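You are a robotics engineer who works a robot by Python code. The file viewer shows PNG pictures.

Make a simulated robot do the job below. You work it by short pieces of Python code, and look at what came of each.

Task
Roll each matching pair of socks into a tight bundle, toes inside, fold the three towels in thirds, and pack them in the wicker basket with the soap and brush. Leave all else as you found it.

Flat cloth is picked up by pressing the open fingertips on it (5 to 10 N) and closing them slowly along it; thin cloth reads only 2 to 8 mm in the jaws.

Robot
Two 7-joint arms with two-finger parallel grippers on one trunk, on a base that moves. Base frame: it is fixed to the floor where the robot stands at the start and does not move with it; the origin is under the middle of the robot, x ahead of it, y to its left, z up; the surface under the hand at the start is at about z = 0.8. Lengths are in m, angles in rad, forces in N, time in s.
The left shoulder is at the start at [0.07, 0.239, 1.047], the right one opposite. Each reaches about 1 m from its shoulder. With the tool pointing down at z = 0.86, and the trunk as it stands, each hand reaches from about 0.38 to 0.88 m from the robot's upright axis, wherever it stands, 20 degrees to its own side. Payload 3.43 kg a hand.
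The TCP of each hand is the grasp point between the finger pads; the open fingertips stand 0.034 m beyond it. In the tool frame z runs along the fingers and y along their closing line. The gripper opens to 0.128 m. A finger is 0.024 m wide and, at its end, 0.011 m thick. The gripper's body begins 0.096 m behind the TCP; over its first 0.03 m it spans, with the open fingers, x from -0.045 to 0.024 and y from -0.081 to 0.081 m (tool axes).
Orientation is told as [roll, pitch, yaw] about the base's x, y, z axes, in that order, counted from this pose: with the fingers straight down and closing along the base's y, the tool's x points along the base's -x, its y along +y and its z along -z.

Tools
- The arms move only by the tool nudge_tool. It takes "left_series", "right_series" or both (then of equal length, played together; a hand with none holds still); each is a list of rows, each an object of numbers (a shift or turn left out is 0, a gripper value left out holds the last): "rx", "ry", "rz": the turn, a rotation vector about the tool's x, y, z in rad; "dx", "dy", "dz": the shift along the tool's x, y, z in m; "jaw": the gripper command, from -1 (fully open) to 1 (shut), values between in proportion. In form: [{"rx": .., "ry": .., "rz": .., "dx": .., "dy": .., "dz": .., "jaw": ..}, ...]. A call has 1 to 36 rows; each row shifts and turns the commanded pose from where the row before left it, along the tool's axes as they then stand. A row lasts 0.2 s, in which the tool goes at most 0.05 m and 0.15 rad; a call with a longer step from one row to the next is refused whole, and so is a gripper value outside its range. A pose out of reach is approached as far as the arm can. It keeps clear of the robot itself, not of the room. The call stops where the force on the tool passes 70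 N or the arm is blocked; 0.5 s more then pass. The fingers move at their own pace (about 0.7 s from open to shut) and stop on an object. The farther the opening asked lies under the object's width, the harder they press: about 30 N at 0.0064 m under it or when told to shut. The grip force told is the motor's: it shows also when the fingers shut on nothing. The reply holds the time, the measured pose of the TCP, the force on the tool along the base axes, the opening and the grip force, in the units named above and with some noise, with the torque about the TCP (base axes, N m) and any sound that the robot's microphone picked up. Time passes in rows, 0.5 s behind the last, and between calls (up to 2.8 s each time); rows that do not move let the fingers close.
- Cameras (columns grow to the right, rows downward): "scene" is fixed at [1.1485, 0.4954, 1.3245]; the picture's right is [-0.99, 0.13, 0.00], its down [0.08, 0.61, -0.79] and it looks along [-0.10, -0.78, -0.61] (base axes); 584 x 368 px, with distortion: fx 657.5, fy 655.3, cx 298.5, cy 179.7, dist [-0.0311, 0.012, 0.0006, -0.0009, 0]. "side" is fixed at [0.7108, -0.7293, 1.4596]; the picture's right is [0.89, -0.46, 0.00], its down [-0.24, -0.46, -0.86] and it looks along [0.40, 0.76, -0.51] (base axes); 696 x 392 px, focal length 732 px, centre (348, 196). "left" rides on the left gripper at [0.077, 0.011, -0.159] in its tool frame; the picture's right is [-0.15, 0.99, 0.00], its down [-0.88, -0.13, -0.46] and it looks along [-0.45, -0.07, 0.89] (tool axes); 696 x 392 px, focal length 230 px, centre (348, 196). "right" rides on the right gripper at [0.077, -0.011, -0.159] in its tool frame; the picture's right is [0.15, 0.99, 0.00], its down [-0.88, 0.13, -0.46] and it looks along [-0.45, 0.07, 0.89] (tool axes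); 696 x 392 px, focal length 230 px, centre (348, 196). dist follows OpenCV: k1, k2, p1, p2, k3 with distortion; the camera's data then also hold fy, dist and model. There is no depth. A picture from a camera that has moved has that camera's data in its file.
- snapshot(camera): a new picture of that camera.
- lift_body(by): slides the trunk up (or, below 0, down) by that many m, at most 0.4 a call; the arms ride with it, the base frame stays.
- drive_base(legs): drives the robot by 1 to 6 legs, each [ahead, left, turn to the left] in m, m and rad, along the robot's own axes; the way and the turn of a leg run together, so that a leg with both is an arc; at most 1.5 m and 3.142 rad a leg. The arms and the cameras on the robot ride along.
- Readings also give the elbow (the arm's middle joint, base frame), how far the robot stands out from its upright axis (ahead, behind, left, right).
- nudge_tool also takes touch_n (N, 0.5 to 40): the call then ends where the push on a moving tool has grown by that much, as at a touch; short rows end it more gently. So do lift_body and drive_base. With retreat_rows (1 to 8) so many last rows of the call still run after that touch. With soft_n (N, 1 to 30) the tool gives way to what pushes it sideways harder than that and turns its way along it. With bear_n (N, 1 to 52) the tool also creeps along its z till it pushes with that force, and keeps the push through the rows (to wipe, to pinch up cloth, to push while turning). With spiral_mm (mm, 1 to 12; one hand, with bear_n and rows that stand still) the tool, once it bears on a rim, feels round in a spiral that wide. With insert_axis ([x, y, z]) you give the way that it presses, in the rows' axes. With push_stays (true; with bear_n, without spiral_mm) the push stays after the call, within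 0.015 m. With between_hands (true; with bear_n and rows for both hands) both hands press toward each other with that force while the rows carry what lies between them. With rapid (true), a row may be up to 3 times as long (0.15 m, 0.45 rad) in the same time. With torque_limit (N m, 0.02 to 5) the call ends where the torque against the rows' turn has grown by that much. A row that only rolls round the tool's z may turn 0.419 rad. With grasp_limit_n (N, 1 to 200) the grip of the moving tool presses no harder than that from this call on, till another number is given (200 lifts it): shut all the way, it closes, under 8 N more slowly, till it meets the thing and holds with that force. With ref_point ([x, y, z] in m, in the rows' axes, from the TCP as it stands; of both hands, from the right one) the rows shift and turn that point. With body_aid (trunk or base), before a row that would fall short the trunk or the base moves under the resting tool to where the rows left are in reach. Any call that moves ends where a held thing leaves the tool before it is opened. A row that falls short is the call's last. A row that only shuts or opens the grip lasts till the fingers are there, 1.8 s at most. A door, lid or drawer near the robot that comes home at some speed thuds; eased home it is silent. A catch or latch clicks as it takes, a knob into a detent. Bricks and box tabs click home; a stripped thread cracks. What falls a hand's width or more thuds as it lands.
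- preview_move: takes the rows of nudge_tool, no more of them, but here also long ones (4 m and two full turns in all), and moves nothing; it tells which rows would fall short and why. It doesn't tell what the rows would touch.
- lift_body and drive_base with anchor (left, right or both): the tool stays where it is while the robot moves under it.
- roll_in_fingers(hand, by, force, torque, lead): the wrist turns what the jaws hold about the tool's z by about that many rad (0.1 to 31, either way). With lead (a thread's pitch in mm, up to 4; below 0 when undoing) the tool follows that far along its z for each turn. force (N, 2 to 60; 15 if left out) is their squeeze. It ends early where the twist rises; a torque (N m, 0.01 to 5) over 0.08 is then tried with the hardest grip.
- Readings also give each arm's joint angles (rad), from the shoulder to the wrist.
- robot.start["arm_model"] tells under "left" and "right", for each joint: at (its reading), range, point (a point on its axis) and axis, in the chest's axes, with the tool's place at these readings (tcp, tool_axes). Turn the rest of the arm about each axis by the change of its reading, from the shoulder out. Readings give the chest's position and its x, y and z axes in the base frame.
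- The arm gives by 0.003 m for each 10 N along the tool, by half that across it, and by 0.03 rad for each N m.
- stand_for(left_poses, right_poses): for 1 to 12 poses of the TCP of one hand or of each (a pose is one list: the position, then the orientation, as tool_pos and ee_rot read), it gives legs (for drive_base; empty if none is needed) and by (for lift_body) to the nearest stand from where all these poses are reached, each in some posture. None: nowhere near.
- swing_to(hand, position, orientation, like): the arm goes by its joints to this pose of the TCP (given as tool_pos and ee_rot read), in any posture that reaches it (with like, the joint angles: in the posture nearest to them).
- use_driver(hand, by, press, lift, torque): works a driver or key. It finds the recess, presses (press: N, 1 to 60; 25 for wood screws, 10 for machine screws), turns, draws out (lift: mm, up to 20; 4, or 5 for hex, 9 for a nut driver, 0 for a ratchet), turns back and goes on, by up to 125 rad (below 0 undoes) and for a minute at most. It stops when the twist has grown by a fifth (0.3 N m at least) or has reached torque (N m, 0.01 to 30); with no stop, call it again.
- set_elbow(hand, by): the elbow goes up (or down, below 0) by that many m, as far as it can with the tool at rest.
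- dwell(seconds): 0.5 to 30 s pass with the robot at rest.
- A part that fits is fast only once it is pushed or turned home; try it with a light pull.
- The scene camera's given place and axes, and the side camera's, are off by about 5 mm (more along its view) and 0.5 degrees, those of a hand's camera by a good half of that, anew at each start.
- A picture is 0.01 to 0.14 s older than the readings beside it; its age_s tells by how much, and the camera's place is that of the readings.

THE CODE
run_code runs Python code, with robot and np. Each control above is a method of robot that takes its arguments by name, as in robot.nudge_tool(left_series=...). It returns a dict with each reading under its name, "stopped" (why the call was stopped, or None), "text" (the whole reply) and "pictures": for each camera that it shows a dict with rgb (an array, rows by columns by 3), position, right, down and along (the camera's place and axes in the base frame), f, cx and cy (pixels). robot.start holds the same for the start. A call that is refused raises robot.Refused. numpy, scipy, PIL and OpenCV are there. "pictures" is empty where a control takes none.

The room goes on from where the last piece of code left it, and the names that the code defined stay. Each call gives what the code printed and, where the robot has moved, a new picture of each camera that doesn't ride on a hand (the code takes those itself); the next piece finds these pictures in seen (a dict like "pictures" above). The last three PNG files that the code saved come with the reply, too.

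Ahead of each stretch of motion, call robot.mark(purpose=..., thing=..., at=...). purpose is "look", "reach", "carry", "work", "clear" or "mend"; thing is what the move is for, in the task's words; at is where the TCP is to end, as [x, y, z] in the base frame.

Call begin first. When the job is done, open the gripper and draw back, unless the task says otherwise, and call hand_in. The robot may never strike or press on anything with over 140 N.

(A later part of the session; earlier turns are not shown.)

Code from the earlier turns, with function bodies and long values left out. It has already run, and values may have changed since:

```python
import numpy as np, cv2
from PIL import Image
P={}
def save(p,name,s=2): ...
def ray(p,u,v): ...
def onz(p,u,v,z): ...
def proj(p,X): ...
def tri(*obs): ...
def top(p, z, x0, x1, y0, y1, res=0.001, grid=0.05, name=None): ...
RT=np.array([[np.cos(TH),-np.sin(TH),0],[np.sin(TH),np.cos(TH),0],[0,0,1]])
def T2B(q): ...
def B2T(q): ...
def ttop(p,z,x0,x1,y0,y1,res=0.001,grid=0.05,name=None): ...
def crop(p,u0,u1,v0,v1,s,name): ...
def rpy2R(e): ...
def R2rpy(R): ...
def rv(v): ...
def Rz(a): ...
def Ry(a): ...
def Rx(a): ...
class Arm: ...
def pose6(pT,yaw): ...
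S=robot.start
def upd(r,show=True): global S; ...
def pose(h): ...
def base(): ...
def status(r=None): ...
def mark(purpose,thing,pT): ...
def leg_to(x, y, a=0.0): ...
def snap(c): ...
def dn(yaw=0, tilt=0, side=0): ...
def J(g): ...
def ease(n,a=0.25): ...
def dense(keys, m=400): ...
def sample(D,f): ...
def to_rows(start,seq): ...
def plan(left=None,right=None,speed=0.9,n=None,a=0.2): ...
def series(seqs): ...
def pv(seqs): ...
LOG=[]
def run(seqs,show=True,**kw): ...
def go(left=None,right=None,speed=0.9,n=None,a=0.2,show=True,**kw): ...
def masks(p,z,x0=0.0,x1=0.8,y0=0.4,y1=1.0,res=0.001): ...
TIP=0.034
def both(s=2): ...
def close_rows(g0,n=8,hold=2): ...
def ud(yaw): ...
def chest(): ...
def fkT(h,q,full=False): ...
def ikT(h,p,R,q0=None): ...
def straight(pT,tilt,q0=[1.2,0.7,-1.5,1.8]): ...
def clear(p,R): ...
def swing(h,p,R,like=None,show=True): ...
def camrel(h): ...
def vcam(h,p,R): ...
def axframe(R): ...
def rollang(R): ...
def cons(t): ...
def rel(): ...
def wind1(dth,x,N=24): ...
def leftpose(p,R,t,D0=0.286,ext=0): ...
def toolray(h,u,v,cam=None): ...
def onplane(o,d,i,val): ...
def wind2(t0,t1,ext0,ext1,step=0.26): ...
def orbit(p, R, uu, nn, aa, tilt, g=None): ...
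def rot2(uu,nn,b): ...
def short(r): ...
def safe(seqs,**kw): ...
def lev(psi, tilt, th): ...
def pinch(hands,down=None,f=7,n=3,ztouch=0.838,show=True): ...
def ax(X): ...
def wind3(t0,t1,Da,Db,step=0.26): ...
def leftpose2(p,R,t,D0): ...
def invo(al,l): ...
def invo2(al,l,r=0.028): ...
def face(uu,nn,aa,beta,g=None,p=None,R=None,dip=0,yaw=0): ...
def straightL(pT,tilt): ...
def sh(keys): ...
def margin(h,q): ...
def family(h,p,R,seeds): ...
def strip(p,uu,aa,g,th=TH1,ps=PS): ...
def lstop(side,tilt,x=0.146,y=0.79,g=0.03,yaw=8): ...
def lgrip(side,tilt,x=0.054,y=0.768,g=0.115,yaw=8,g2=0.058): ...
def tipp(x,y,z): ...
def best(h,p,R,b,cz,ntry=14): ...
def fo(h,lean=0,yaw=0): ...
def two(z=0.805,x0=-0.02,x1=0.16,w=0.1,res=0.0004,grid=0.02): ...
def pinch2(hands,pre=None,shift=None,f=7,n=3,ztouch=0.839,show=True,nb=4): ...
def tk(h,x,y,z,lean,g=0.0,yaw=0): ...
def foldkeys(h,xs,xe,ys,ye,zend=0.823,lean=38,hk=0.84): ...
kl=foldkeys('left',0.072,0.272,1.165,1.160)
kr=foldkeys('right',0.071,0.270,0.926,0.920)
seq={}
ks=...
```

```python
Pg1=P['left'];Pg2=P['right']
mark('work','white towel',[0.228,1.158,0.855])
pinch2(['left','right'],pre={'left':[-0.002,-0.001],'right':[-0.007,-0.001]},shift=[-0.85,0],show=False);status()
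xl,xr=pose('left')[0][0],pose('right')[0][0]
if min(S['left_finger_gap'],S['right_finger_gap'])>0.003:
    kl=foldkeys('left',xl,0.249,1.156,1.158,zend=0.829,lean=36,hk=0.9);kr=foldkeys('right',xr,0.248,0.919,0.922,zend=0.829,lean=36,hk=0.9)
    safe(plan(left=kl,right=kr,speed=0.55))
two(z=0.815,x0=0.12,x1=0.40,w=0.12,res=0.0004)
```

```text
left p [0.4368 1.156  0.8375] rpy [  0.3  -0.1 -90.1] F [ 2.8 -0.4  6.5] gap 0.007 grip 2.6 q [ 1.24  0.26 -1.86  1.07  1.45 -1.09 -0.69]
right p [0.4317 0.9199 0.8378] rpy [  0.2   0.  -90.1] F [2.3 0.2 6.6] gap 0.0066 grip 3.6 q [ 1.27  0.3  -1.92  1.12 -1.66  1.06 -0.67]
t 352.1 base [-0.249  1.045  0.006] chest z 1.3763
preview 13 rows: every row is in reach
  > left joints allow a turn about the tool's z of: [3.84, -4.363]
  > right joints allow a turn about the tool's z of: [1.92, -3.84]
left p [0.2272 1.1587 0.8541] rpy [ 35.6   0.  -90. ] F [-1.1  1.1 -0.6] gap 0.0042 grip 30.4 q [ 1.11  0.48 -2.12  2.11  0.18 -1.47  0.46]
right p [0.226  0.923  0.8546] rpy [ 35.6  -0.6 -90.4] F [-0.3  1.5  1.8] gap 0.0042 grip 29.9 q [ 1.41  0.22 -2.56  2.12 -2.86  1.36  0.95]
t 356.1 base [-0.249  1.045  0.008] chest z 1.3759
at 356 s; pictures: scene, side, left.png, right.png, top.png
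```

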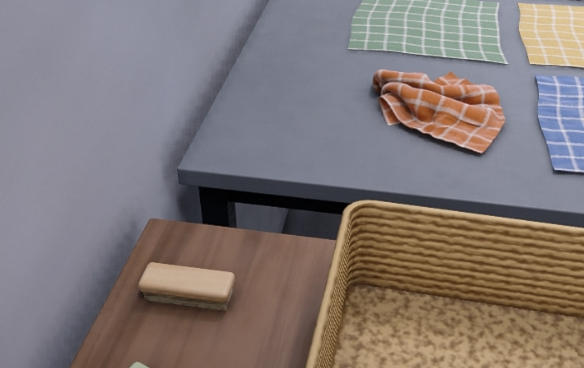

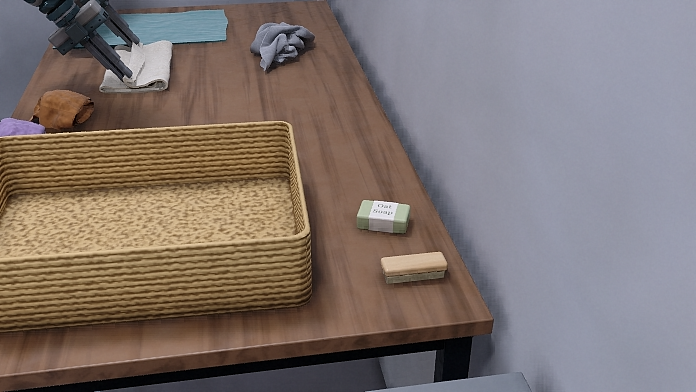

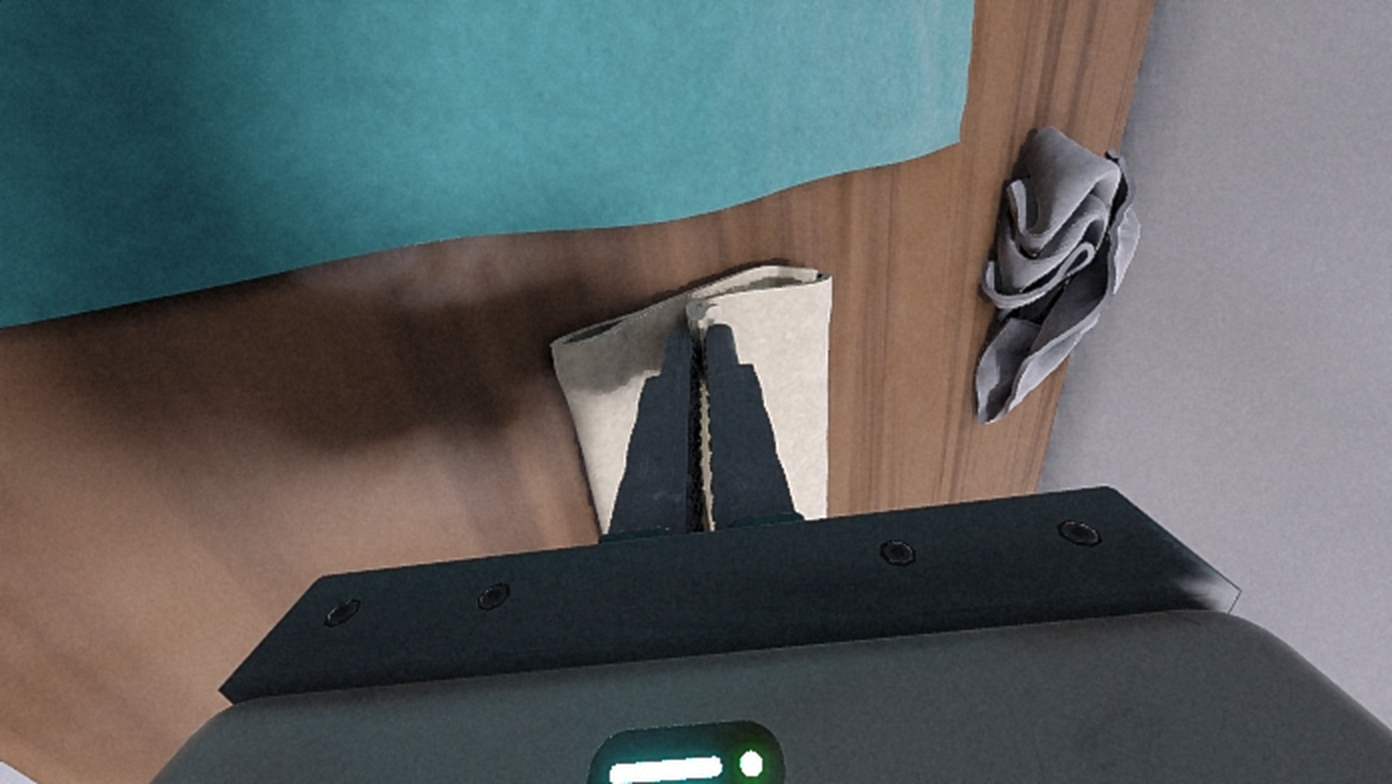

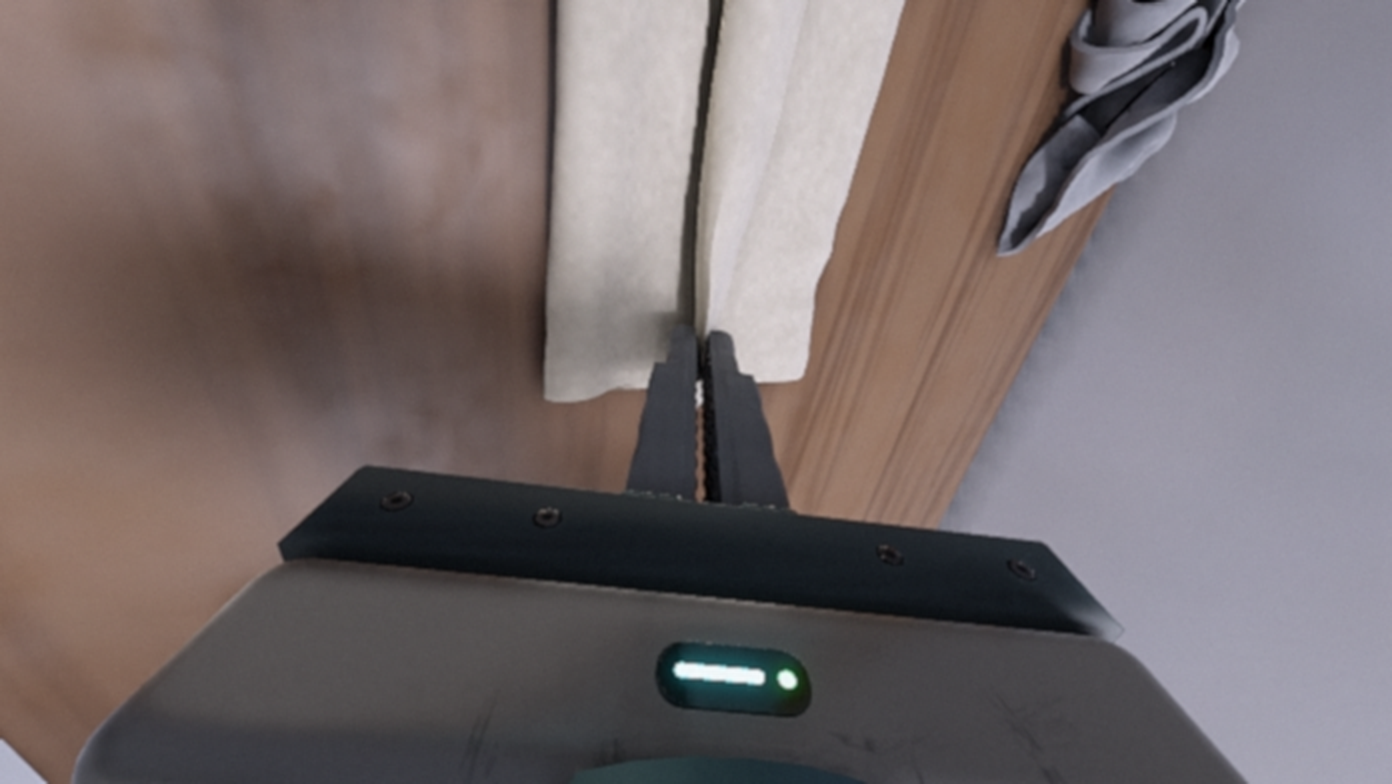

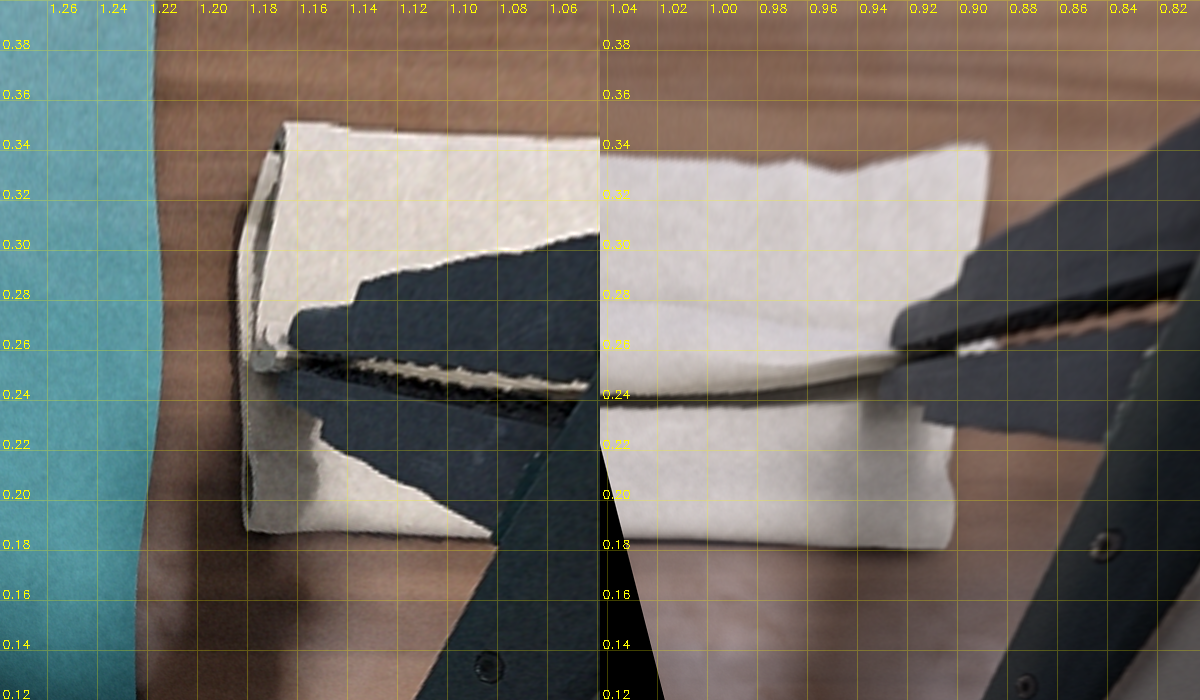

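```python
def release(sg,last,speed=0.7):
    seq={};ks={}
    for h in('left','right'):
        p,R=pose(h);t=p+TIP*R[:,2]
        seq[h]=[(p,R,0.016),tk(h,t[0]+sg*0.008,t[1],t[2]+0.001,sg*29,0.026),tk(h,t[0]+sg*0.018,t[1],t[2]+0.001,sg*22,0.036)]
        k0=seq[h][-1]
        D=dense([k0,tk(h,t[0]+sg*0.04,t[1],t[2]+0.018,sg*14,0.036)]+last[h]);ks[h]=D
    n=int(np.ceil(max(d[0][-1] for d in ks.values())/speed))
    f=np.arange(1,n+1)/n;f=1-(1-f)**1.3
    for h in seq: seq[h]+=sample(ks[h],f)
    return seq
last={h:[tk(h,0.15,y,0.93,0,0.036)] for h,y in(('left',1.165),('right',0.925))}
mark('clear','white towel',last['left'][0][0])
safe(release(-1,last))
two(z=0.815,x0=0.1,x1=0.44,w=0.2,res=0.0006)
```

```text
preview 8 rows: every row is in reach
  > left joints allow a turn about the tool's z of: [3.491, -3.142]
  > right joints allow a turn about the tool's z of: [3.142, -3.491]
left p [0.1494 1.1634 0.9634] rpy [  0.3   0.2 -90.1] F [ 0.2 -0.4 -0.4] gap 0.0354 grip 0.0 q [ 1.38  0.55 -1.94  2.28  1.13 -1.34  0.23]
right p [0.1493 0.9222 0.9639] rpy [  0.4   0.4 -89.5] F [-0.2  0.8  0.1] gap 0.0354 grip 0.0 q [ 1.54  0.51 -2.14  2.29 -2.01  1.16  0.31]
t 363.0 base [-0.249  1.045  0.006] chest z 1.3768
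at 363 s; pictures: scene, side, left.png, right.png, top.png
```

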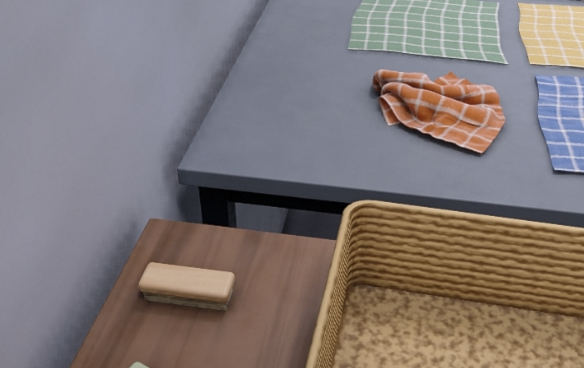

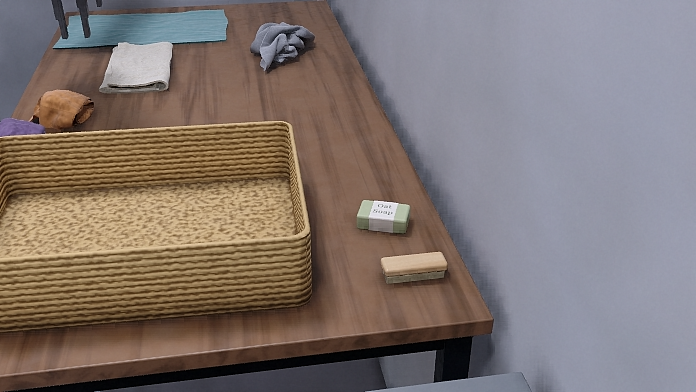

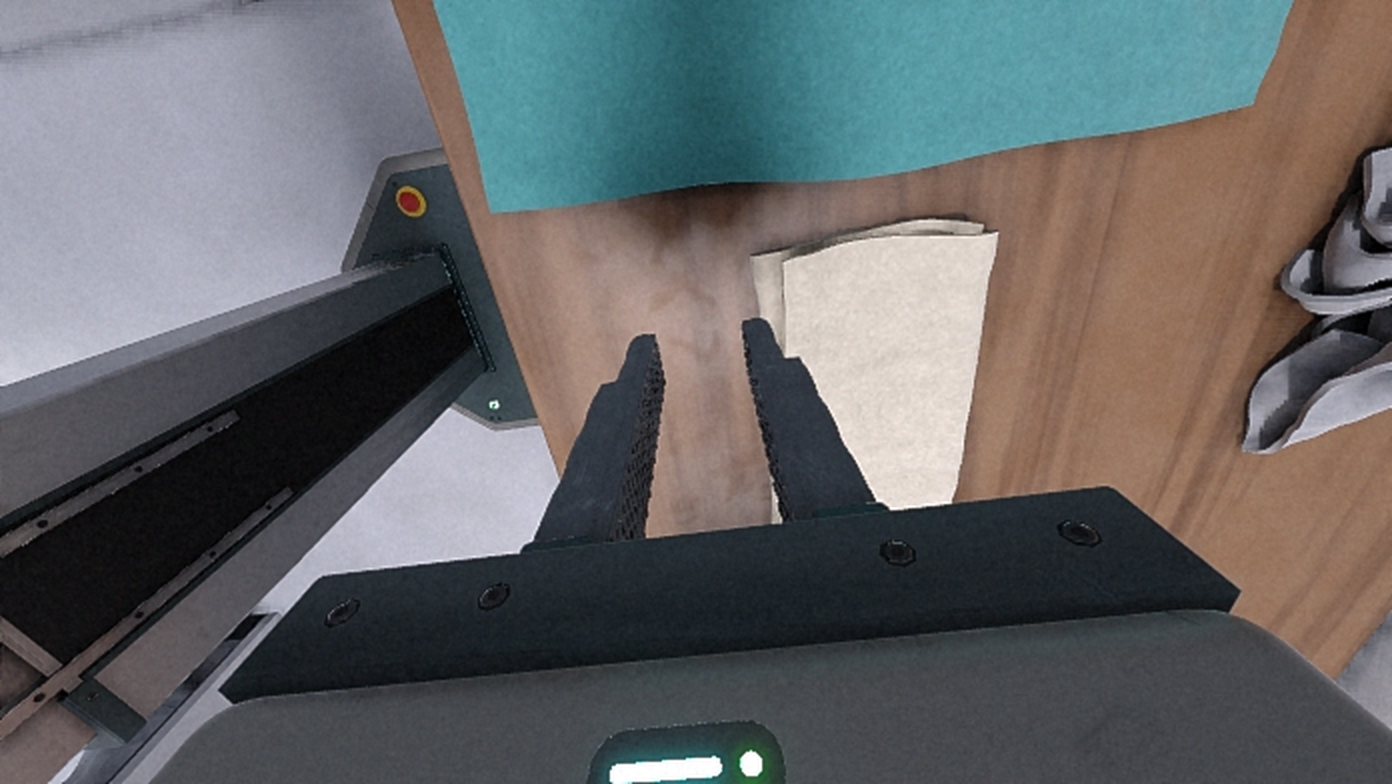

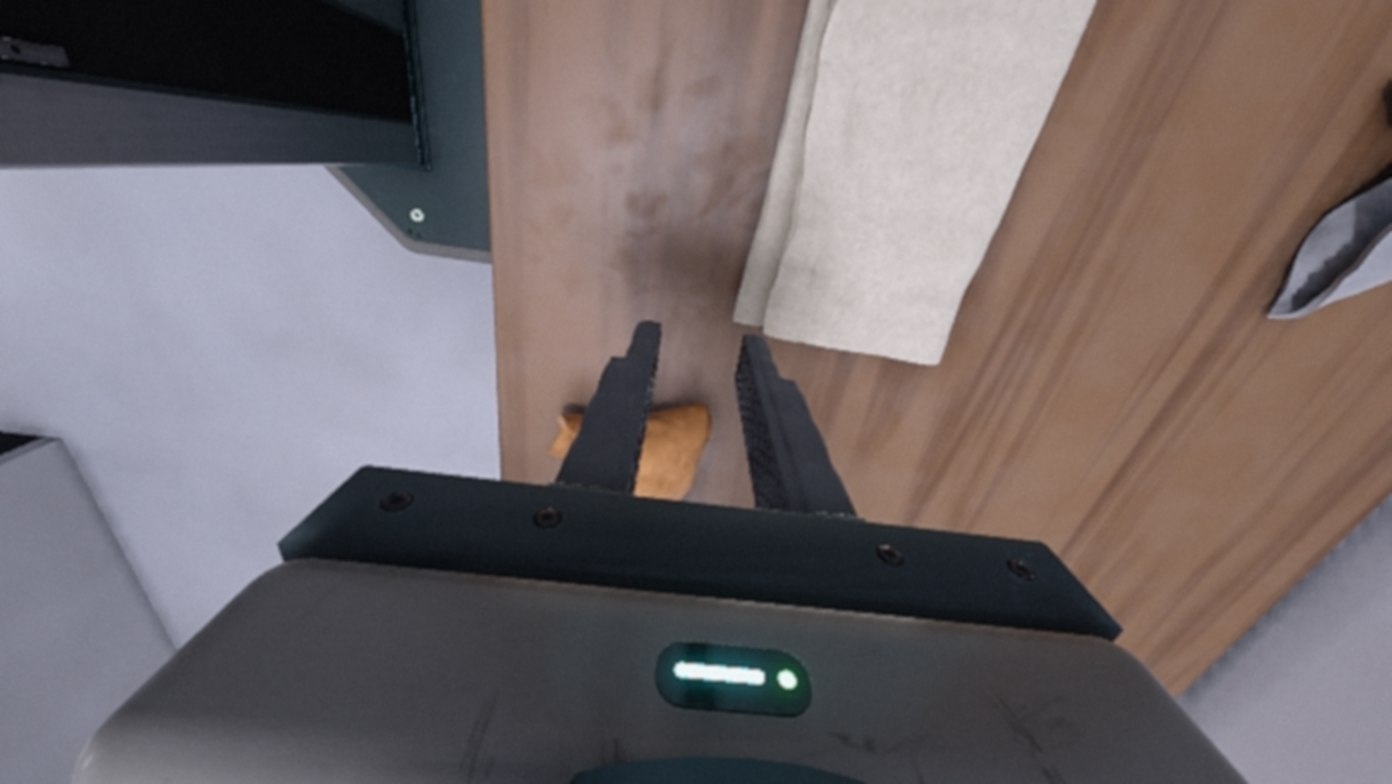

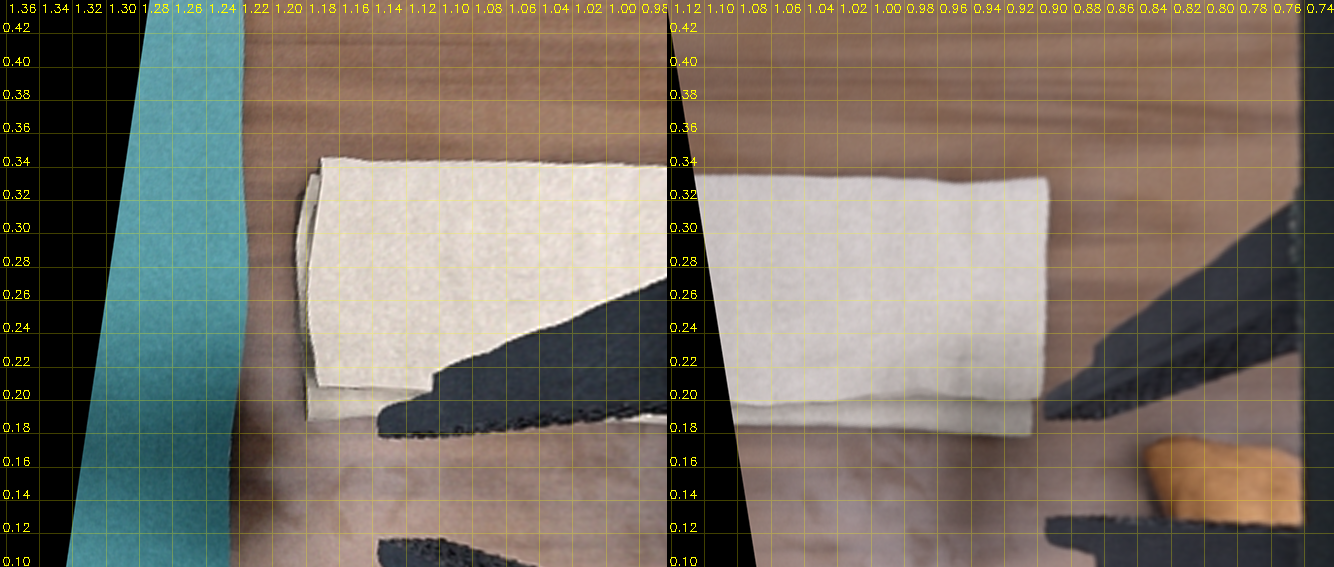

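```python
t=tri((P['left'],247,202.5),(P['right'],208.5,107.3));X=B2T(t[0]);print(X,t[1])
for c,pts in(('left',[(343,265),(380,165),(390,158),(440,150),(465,420),(497,430),(535,425)]),('right',[(330,168),(400,245),(412,252),(490,263)])):
    print([(B2T(onz(P[c],u/2,v/2,X[2]))[:2]-base()[:2]).round(3) for u,v in pts])
print(S['stands out']); print(robot.start['text'][:1500] if 'text' in robot.start else robot.start.keys())
# far right table leg from the side camera
for u,v in[(436,352),(470,338),(493,320)]:
    o,d=ray(P['side'],u,v);o=B2T(o);d=RT.T@d
    print([ (o+d*(yy-o[1])/d[1]).round(3) for yy in(0.0,0.03,0.05)])
```

```text
[-0.33097558  0.83790012  0.2532    ] [array([ 0.4, -0.1]), array([-0.5, -0.1])]
[array([-0.258,  0.117]), array([-0.115,  0.263]), array([-0.094,  0.271]), array([-0.006,  0.27 ]), array([-0.158, -0.234]), array([-0.098, -0.269]), array([-0.012, -0.269])]
[array([-0.216, -0.154]), array([-0.116, -0.266]), array([-0.096, -0.275]), array([ 0.043, -0.273])]
[0.54, 0.3, 0.52, 0.5]
clock: 0.0
left_tool_pos: [0.6309, 0.2859, 1.0377]
left_ee_rot: [0.0, 0.0, 0.0]
left_force: [0.0, 0.0, 0.0]
left_ft_torque: [0.0, 0.0, 0.0]
left_finger_gap: 0.128
left_grip_force: 0.1
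left_joint angles: [2.136, 0.712, -1.857, 1.52, 1.983, -1.686, 0.771]
left_elbow: [0.366, 0.496, 1.224]
right_tool_pos: [0.6226, -0.2368, 0.9583]
right_ee_rot: [0.0, 0.002, 0.0]
right_force: [0.0, 0.0, 0.0]
right_ft_torque: [0.0, 0.0, 0.0]
right_finger_gap: 0.128
right_grip_force: 0.0
right_joint angles: [1.871, 0.707, -1.621, 1.663, -1.332, 1.691, -2.176]
right_elbow: [0.402, -0.493, 1.148]
trunk travel left (down, up): [-0.527, 0.413]
robot x, y, heading: [-0.0003, -0.0026, -0.001]
stands out: [0.69, 0.3, 0.58, 0.57]
chest position: [0.0046, 0.0001, 1.047]
chest axes: [[1.0, 0.0, -0.0044], [0.0, 1.0, -0.0001], [0.0044, 0.0001, 1.0]]
[array([0.718, 0.   , 0.749]), array([0.729, 0.03 , 0.72 ]), array([0.736, 0.05 , 0.7  ])]
[array([0.766, 0.   , 0.767]), array([0.779, 0.03 , 0.739]), array([0.787, 0.05 , 0.72 ])]
[array([0.797, 0.   , 0.795]), array([0.811, 0.03 , 0.768]), array([0.82, 0.05, 0.75])]
at 363 s; pictures: none, as the robot has not moved
```

```python
mark('reach','teal towel',[0.15,1.48,0.964])
upd(robot.drive_base(legs=[leg_to(-0.25,1.36,0)]))
both()
a_=ttop(P['left'],0.805,-0.04,0.56,1.15,1.7,res=0.001,grid=0.05)
b_=ttop(P['right'],0.805,-0.04,0.56,0.9,1.5,res=0.001,grid=0.05)
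Image.fromarray(np.hstack([a_,b_])).save('top.png')
```

```text
STOPPED: stopped in leg 1: the robot was blocked (the scanner: something stands in an arm's way); the commanded pose is now the measured one
  > stops so far: 1
  > stopped in leg 1: the robot was blocked (the scanner: something stands in an arm's way); the commanded pose is now the measured one
left p [0.1497 1.2245 0.9634] rpy [  0.2   0.2 -90.1] F [ 0.2 -0.3 -0.5] gap 0.0354 grip 0.0 q [ 1.38  0.56 -1.94  2.28  1.13 -1.34  0.23]
right p [0.1492 0.9828 0.9635] rpy [  0.3   0.3 -89.5] F [0.3 0.1 0.2] gap 0.0354 grip 0.2 q [ 1.54  0.5  -2.14  2.29 -2.01  1.16  0.31]
t 366.9 base [-0.248  1.105  0.003] chest z 1.3768
at 367 s; pictures: scene, side, left.png, right.png, top.png
```

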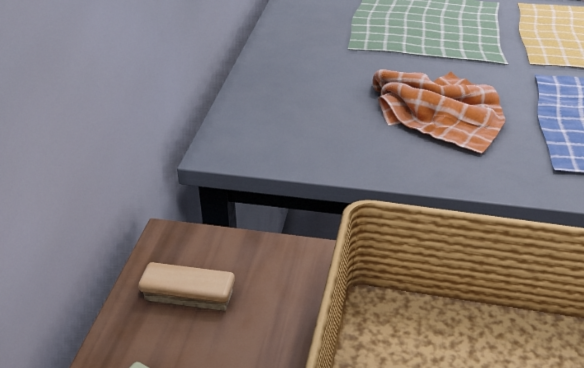

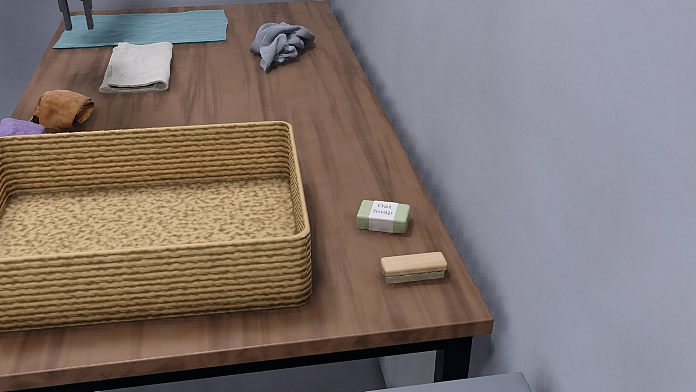

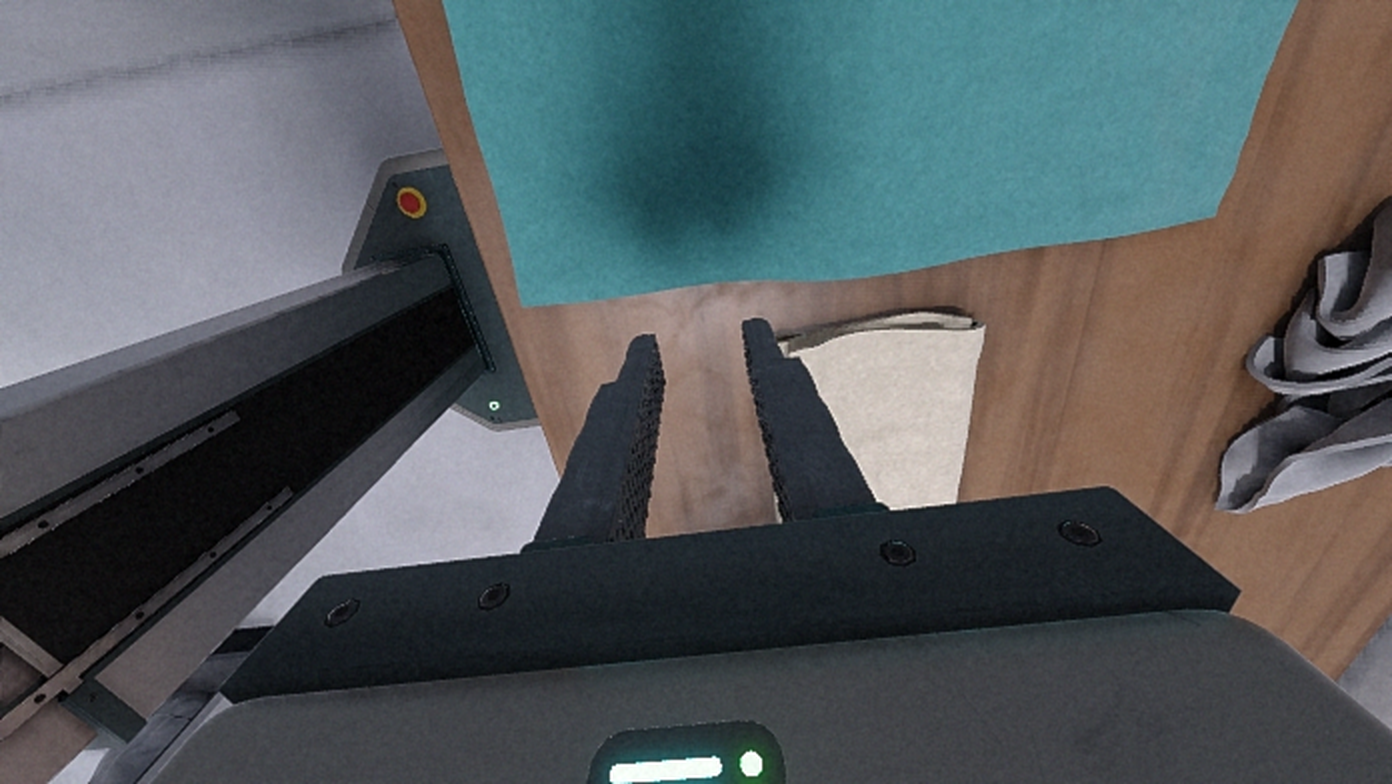

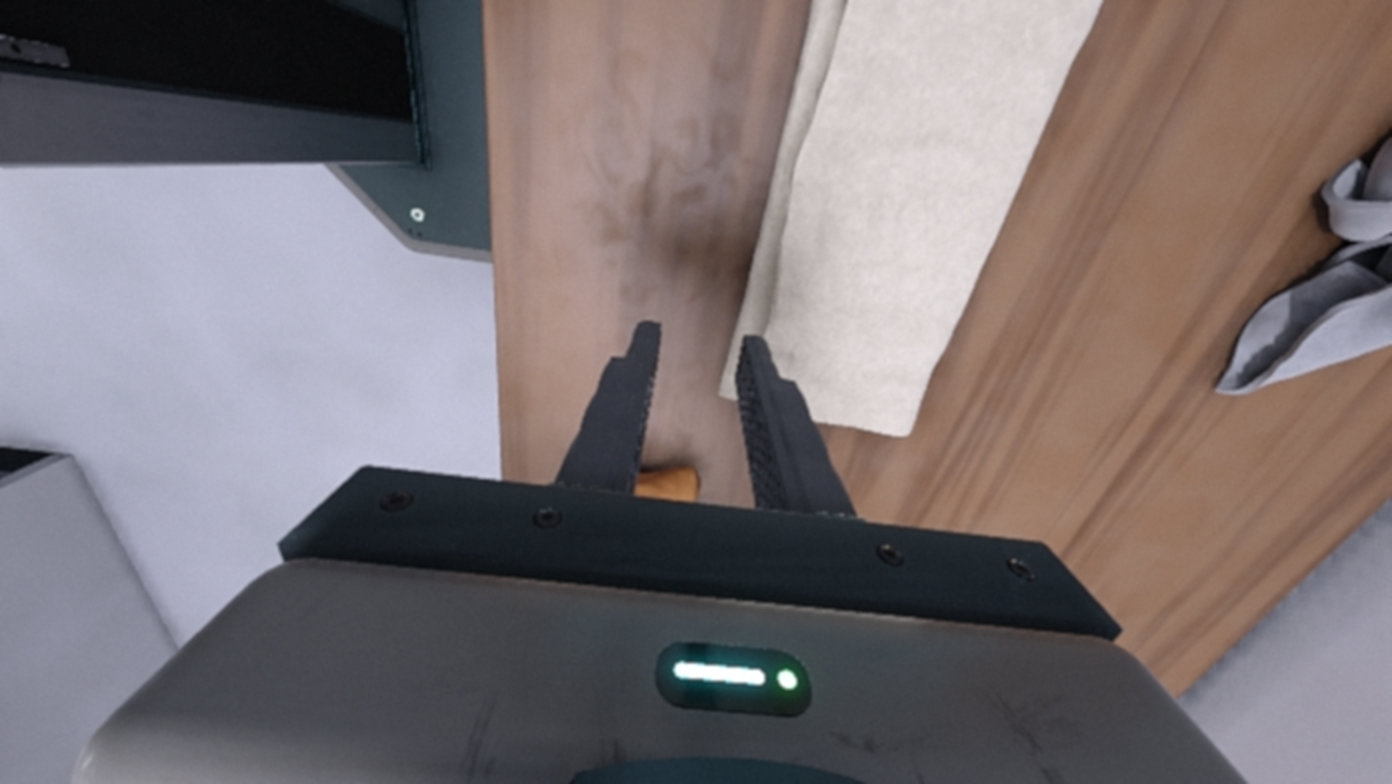

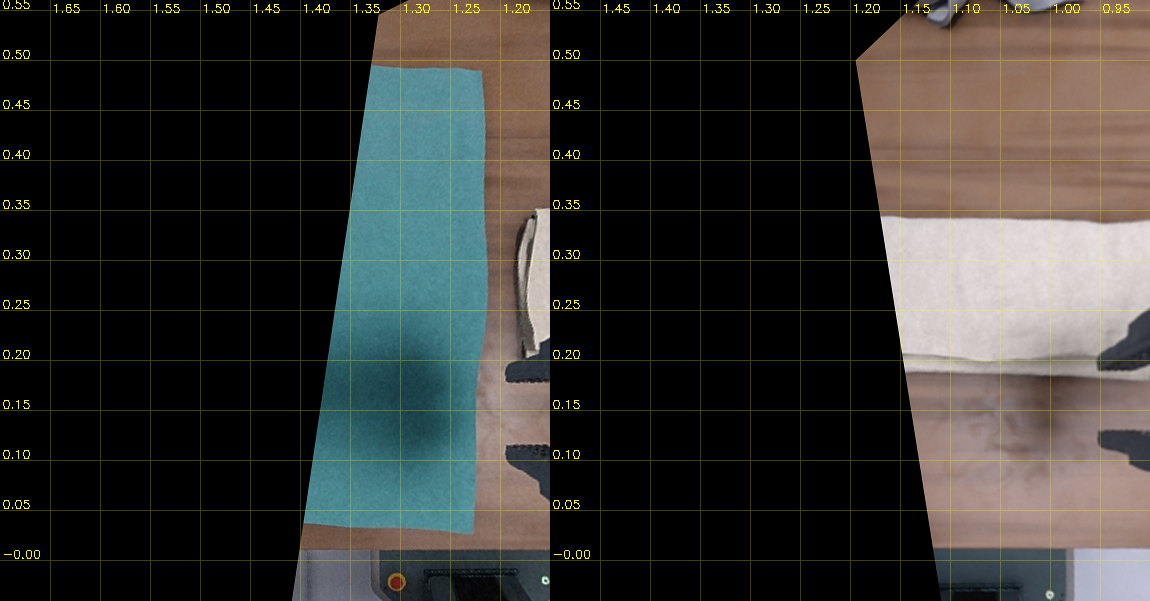

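```python
print([B2T(onz(P['left'],u/2,v/2,0.0)).round(3) for u,v in[(0,100),(100,80),(250,50),(385,22)]])
print('elbow',B2T(S['left_elbow']),B2T(S['right_elbow']),S['stands out'])
snap('side');crop(P['side'],0,400,0,100,3,'a.png')
print([B2T(onz(P['side'],u,v,0.8)).round(3) for u,v in[(68,13),(200,6),(325,1)]])
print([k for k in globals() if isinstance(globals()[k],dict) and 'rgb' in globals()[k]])
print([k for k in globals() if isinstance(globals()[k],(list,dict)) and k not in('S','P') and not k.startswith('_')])
```

```text
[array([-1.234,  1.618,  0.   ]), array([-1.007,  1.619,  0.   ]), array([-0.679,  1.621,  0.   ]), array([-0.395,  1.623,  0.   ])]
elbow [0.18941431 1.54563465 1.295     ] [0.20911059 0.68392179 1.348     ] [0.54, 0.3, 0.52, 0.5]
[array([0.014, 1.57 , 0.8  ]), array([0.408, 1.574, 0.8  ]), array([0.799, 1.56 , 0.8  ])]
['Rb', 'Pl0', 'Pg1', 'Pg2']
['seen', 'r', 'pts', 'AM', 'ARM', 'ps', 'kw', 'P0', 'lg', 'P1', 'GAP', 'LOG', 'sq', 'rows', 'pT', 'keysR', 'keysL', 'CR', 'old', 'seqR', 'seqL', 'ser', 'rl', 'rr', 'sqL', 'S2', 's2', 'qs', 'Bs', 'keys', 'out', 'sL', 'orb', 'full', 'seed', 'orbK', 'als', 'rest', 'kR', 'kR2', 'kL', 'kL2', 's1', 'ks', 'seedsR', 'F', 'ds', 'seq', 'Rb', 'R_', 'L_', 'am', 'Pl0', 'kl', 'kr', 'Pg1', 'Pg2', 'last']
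at 367 s; pictures: a.png
```

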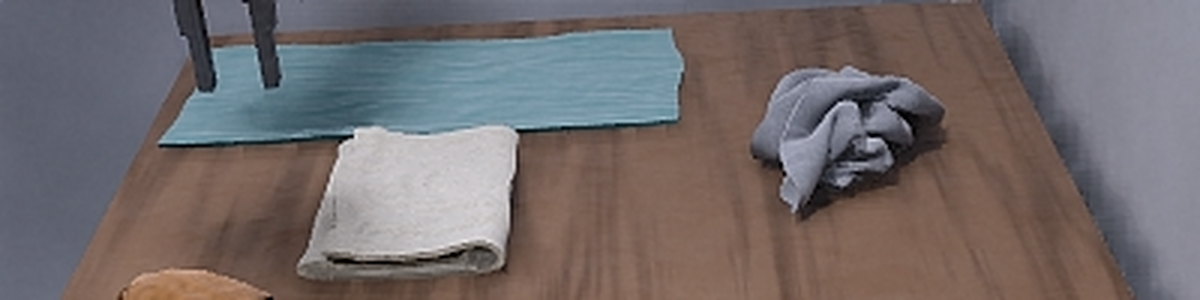

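```python
print([round(B2T(l['left_elbow'])[1],3) for l in LOG[-10:]])
mark('reach','teal towel',[0.255,1.245,0.85])
upd(robot.drive_base(legs=[leg_to(-0.25,1.0,0)]))
ks={'left':[tk('left',0.23,1.225,0.87,0,0.10),tk('left',0.256,1.243,0.818,0,0.122)],'right':[tk('right',0.24,0.92,0.875,0,0.07),tk('right',0.262,0.932,0.832,0,0.085)]}
sq=plan(**ks,speed=0.7)
def elbows(h,seq):
    q=np.array(S[h+'_joint angles']);out=[]
    for p,R,g in seq:
        q,e=ikT(h,p,R,q);out.append(fkT(h,q,True)[2][3])
    return np.array(out).round(3)
print(elbows('left',sq['left']),B2T(S['left_elbow']));pv(sq)
```

```text
[np.float64(1.102), np.float64(1.102), np.float64(1.1), np.float64(1.493), np.float64(1.473), np.float64(1.353), np.float64(1.398), np.float64(1.358), np.float64(1.458), np.float64(1.484)]
  > stops so far: 1
left p [0.1475 1.12   0.9633] rpy [  0.2   0.2 -90.3] F [ 0.3 -0.3 -0.1] gap 0.0354 grip 0.1 q [ 1.38  0.56 -1.94  2.28  1.13 -1.34  0.23]
right p [0.1461 0.8782 0.9637] rpy [  0.3   0.3 -89.7] F [-0.2  0.2  1. ] gap 0.0354 grip 0.0 q [ 1.54  0.5  -2.14  2.29 -2.01  1.16  0.31]
t 368.9 base [-0.25   0.998  0.   ] chest z 1.3768
[[0.185 1.45  1.297]
 [0.173 1.472 1.302]
 [0.16  1.491 1.304]
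 [0.149 1.505 1.303]
 [0.142 1.511 1.298]
 [0.14  1.511 1.288]
 [0.141 1.506 1.276]
 [0.141 1.504 1.271]] [0.18871192 1.43968888 1.295     ]
preview 8 rows: every row is in reach
at 369 s; pictures: scene, side
```

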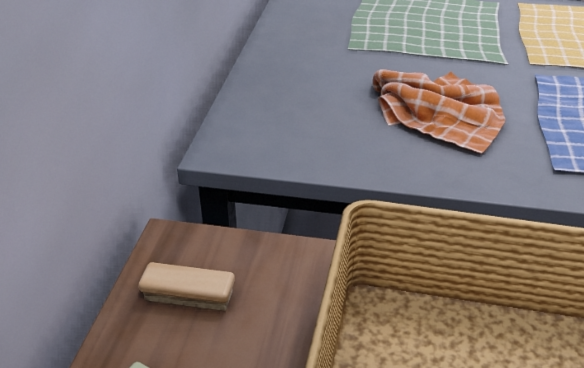

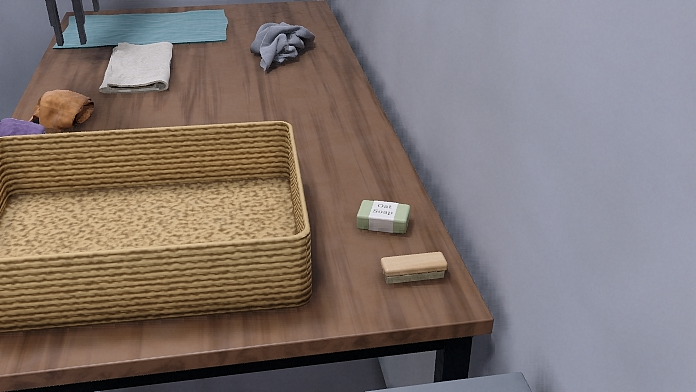

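```python
run(sq);print(B2T(S['left_elbow']))
two(z=0.81,x0=0.1,x1=0.42,w=0.12,res=0.0005)
def dragseq(D,n,a=0.25):
    out={}
    for h,d in D.items():
        p,R=pose(h);out[h]=[(p+np.r_[d,0]*w,R,None) for w in ease(n,a)]
    return out
D={'left':[0.0,-0.345],'right':[0.185,-0.345]}
pv(dragseq(D,14))
```

```text
> left joints allow a turn about the tool's z of: [2.793, -3.491]
  > right joints allow a turn about the tool's z of: [3.84, -2.967]
  > stops so far: 1
left p [0.2565 1.2426 0.852 ] rpy [  0.1   0.  -90. ] F [0.1 0.1 0.3] gap 0.1214 grip 0.1 q [ 1.29  0.73 -2.02  1.84  1.15 -1.04 -0.3 ]
right p [0.2628 0.9317 0.8657] rpy [ -0.2  -0.1 -89.9] F [-0.1  0.9  1.2] gap 0.0856 grip 0.1 q [ 1.4   0.32 -2.13  1.74 -1.88  1.02 -0.02]
t 371.9 base [-0.25   0.998  0.   ] chest z 1.3773
[0.13949031 1.50401021 1.272     ]
preview 14 rows: every row is in reach
at 372 s; pictures: scene, side, left.png, right.png, top.png
```

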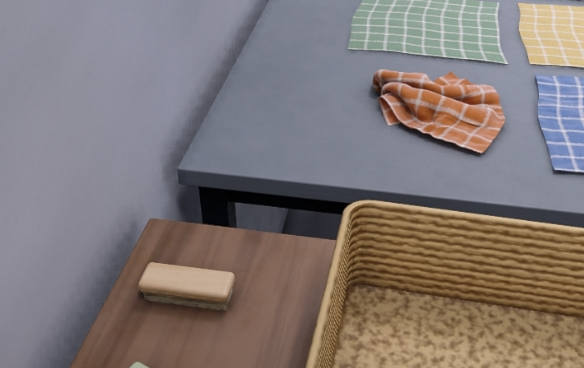

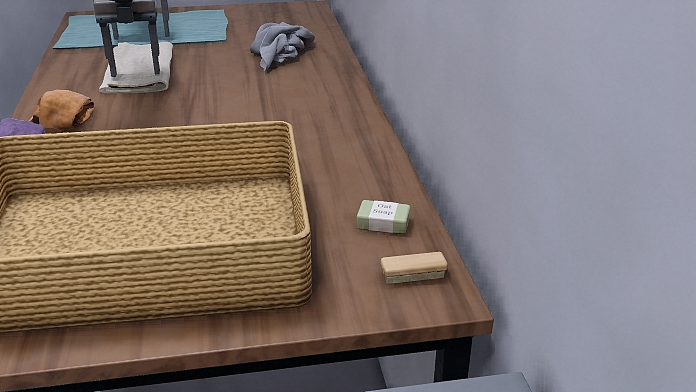

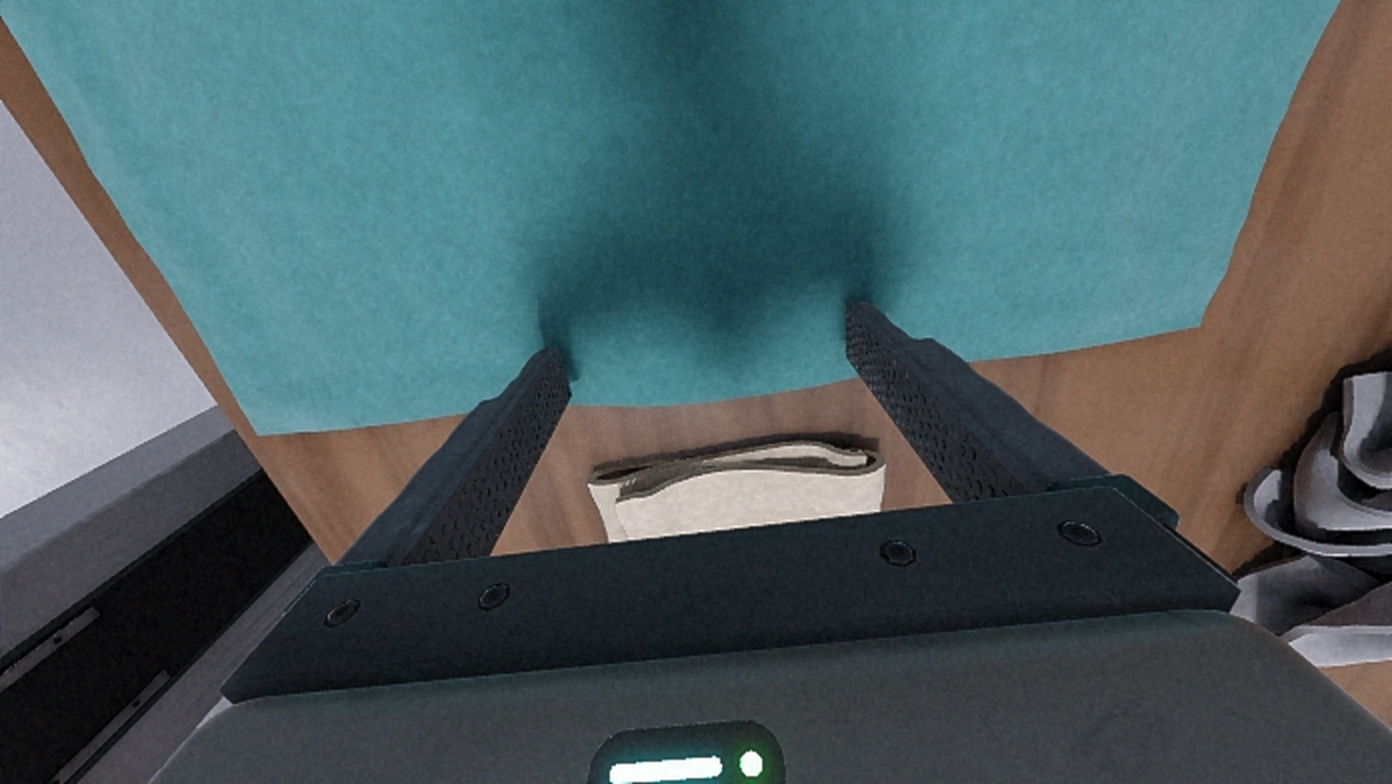

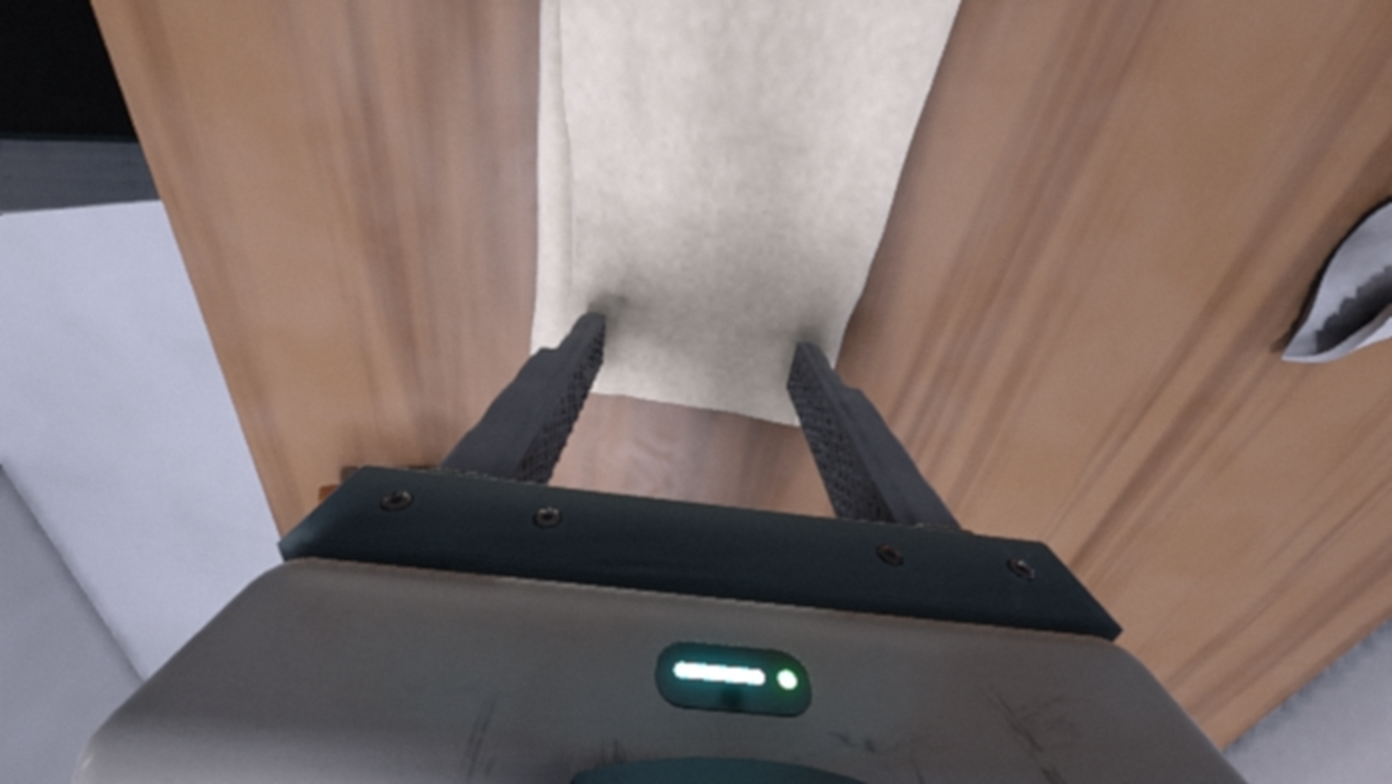

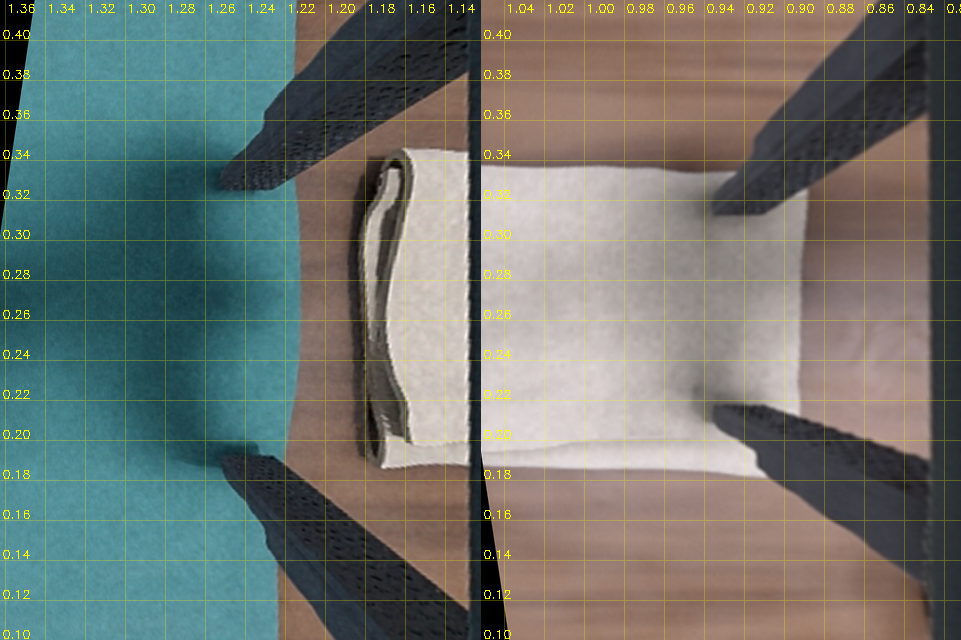

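```python
def press(zs,f=4.5,nb=3,show=True):
    ser={}
    for h,z in zs.items():
        p,R=pose(h);d=R.T@np.array([0,0,z-p[2]])
        ser[h+'_series']=[dict(dx=d[0]*w,dy=d[1]*w,dz=d[2]*w) for w in(0.6,0.4)]+[dict(dz=0.0)]*nb
    return upd(robot.nudge_tool(**ser,bear_n=f),show)
mark('carry','teal towel',[0.26,0.90,0.839])
press({'left':0.8395,'right':0.848})
D={'left':[0.003,-0.345],'right':[0.185,-0.345]}
run(dragseq(D,15),bear_n=4.5)
two(z=0.81,x0=0.0,x1=0.6,w=0.3,res=0.001,grid=0.05)
```

```text
> left joints allow a turn about the tool's z of: [2.793, -3.491]
  > right joints allow a turn about the tool's z of: [3.84, -2.967]
  > stops so far: 1
left p [0.2566 1.2429 0.8378] rpy [  0.1   0.  -90.1] F [0.3 0.8 5.8] gap 0.1214 grip 0.0 q [ 1.27  0.72 -2.02  1.81  1.13 -1.02 -0.3 ]
right p [0.2632 0.931  0.8518] rpy [ -0.2  -0.1 -89.9] F [-0.2  0.3  0.7] gap 0.0856 grip 0.1 q [ 1.38  0.32 -2.13  1.72 -1.89  1.   -0.02]
t 373.4 base [-0.25   0.998  0.   ] chest z 1.3773
  > left joints allow a turn about the tool's z of: [2.967, -3.665]
  > right joints allow a turn about the tool's z of: [4.363, -1.571]
  > stops so far: 1
left p [0.2597 0.897  0.8378] rpy [  0.1   0.3 -90.1] F [0.2 2.6 5.4] gap 0.1214 grip 0.1 q [ 1.15  0.   -1.84  1.39  1.18 -1.25 -0.06]
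right p [0.4477 0.5835 0.8461] rpy [ -0.1   0.1 -89.8] F [-0.9  2.6  4.1] gap 0.0854 grip 0.0 q [ 1.29  0.63 -1.96  0.93 -1.41  0.99 -1.28]
t 377.1 base [-0.25   0.998  0.   ] chest z 1.3774
at 377 s; pictures: scene, side, left.png, right.png, top.png
```

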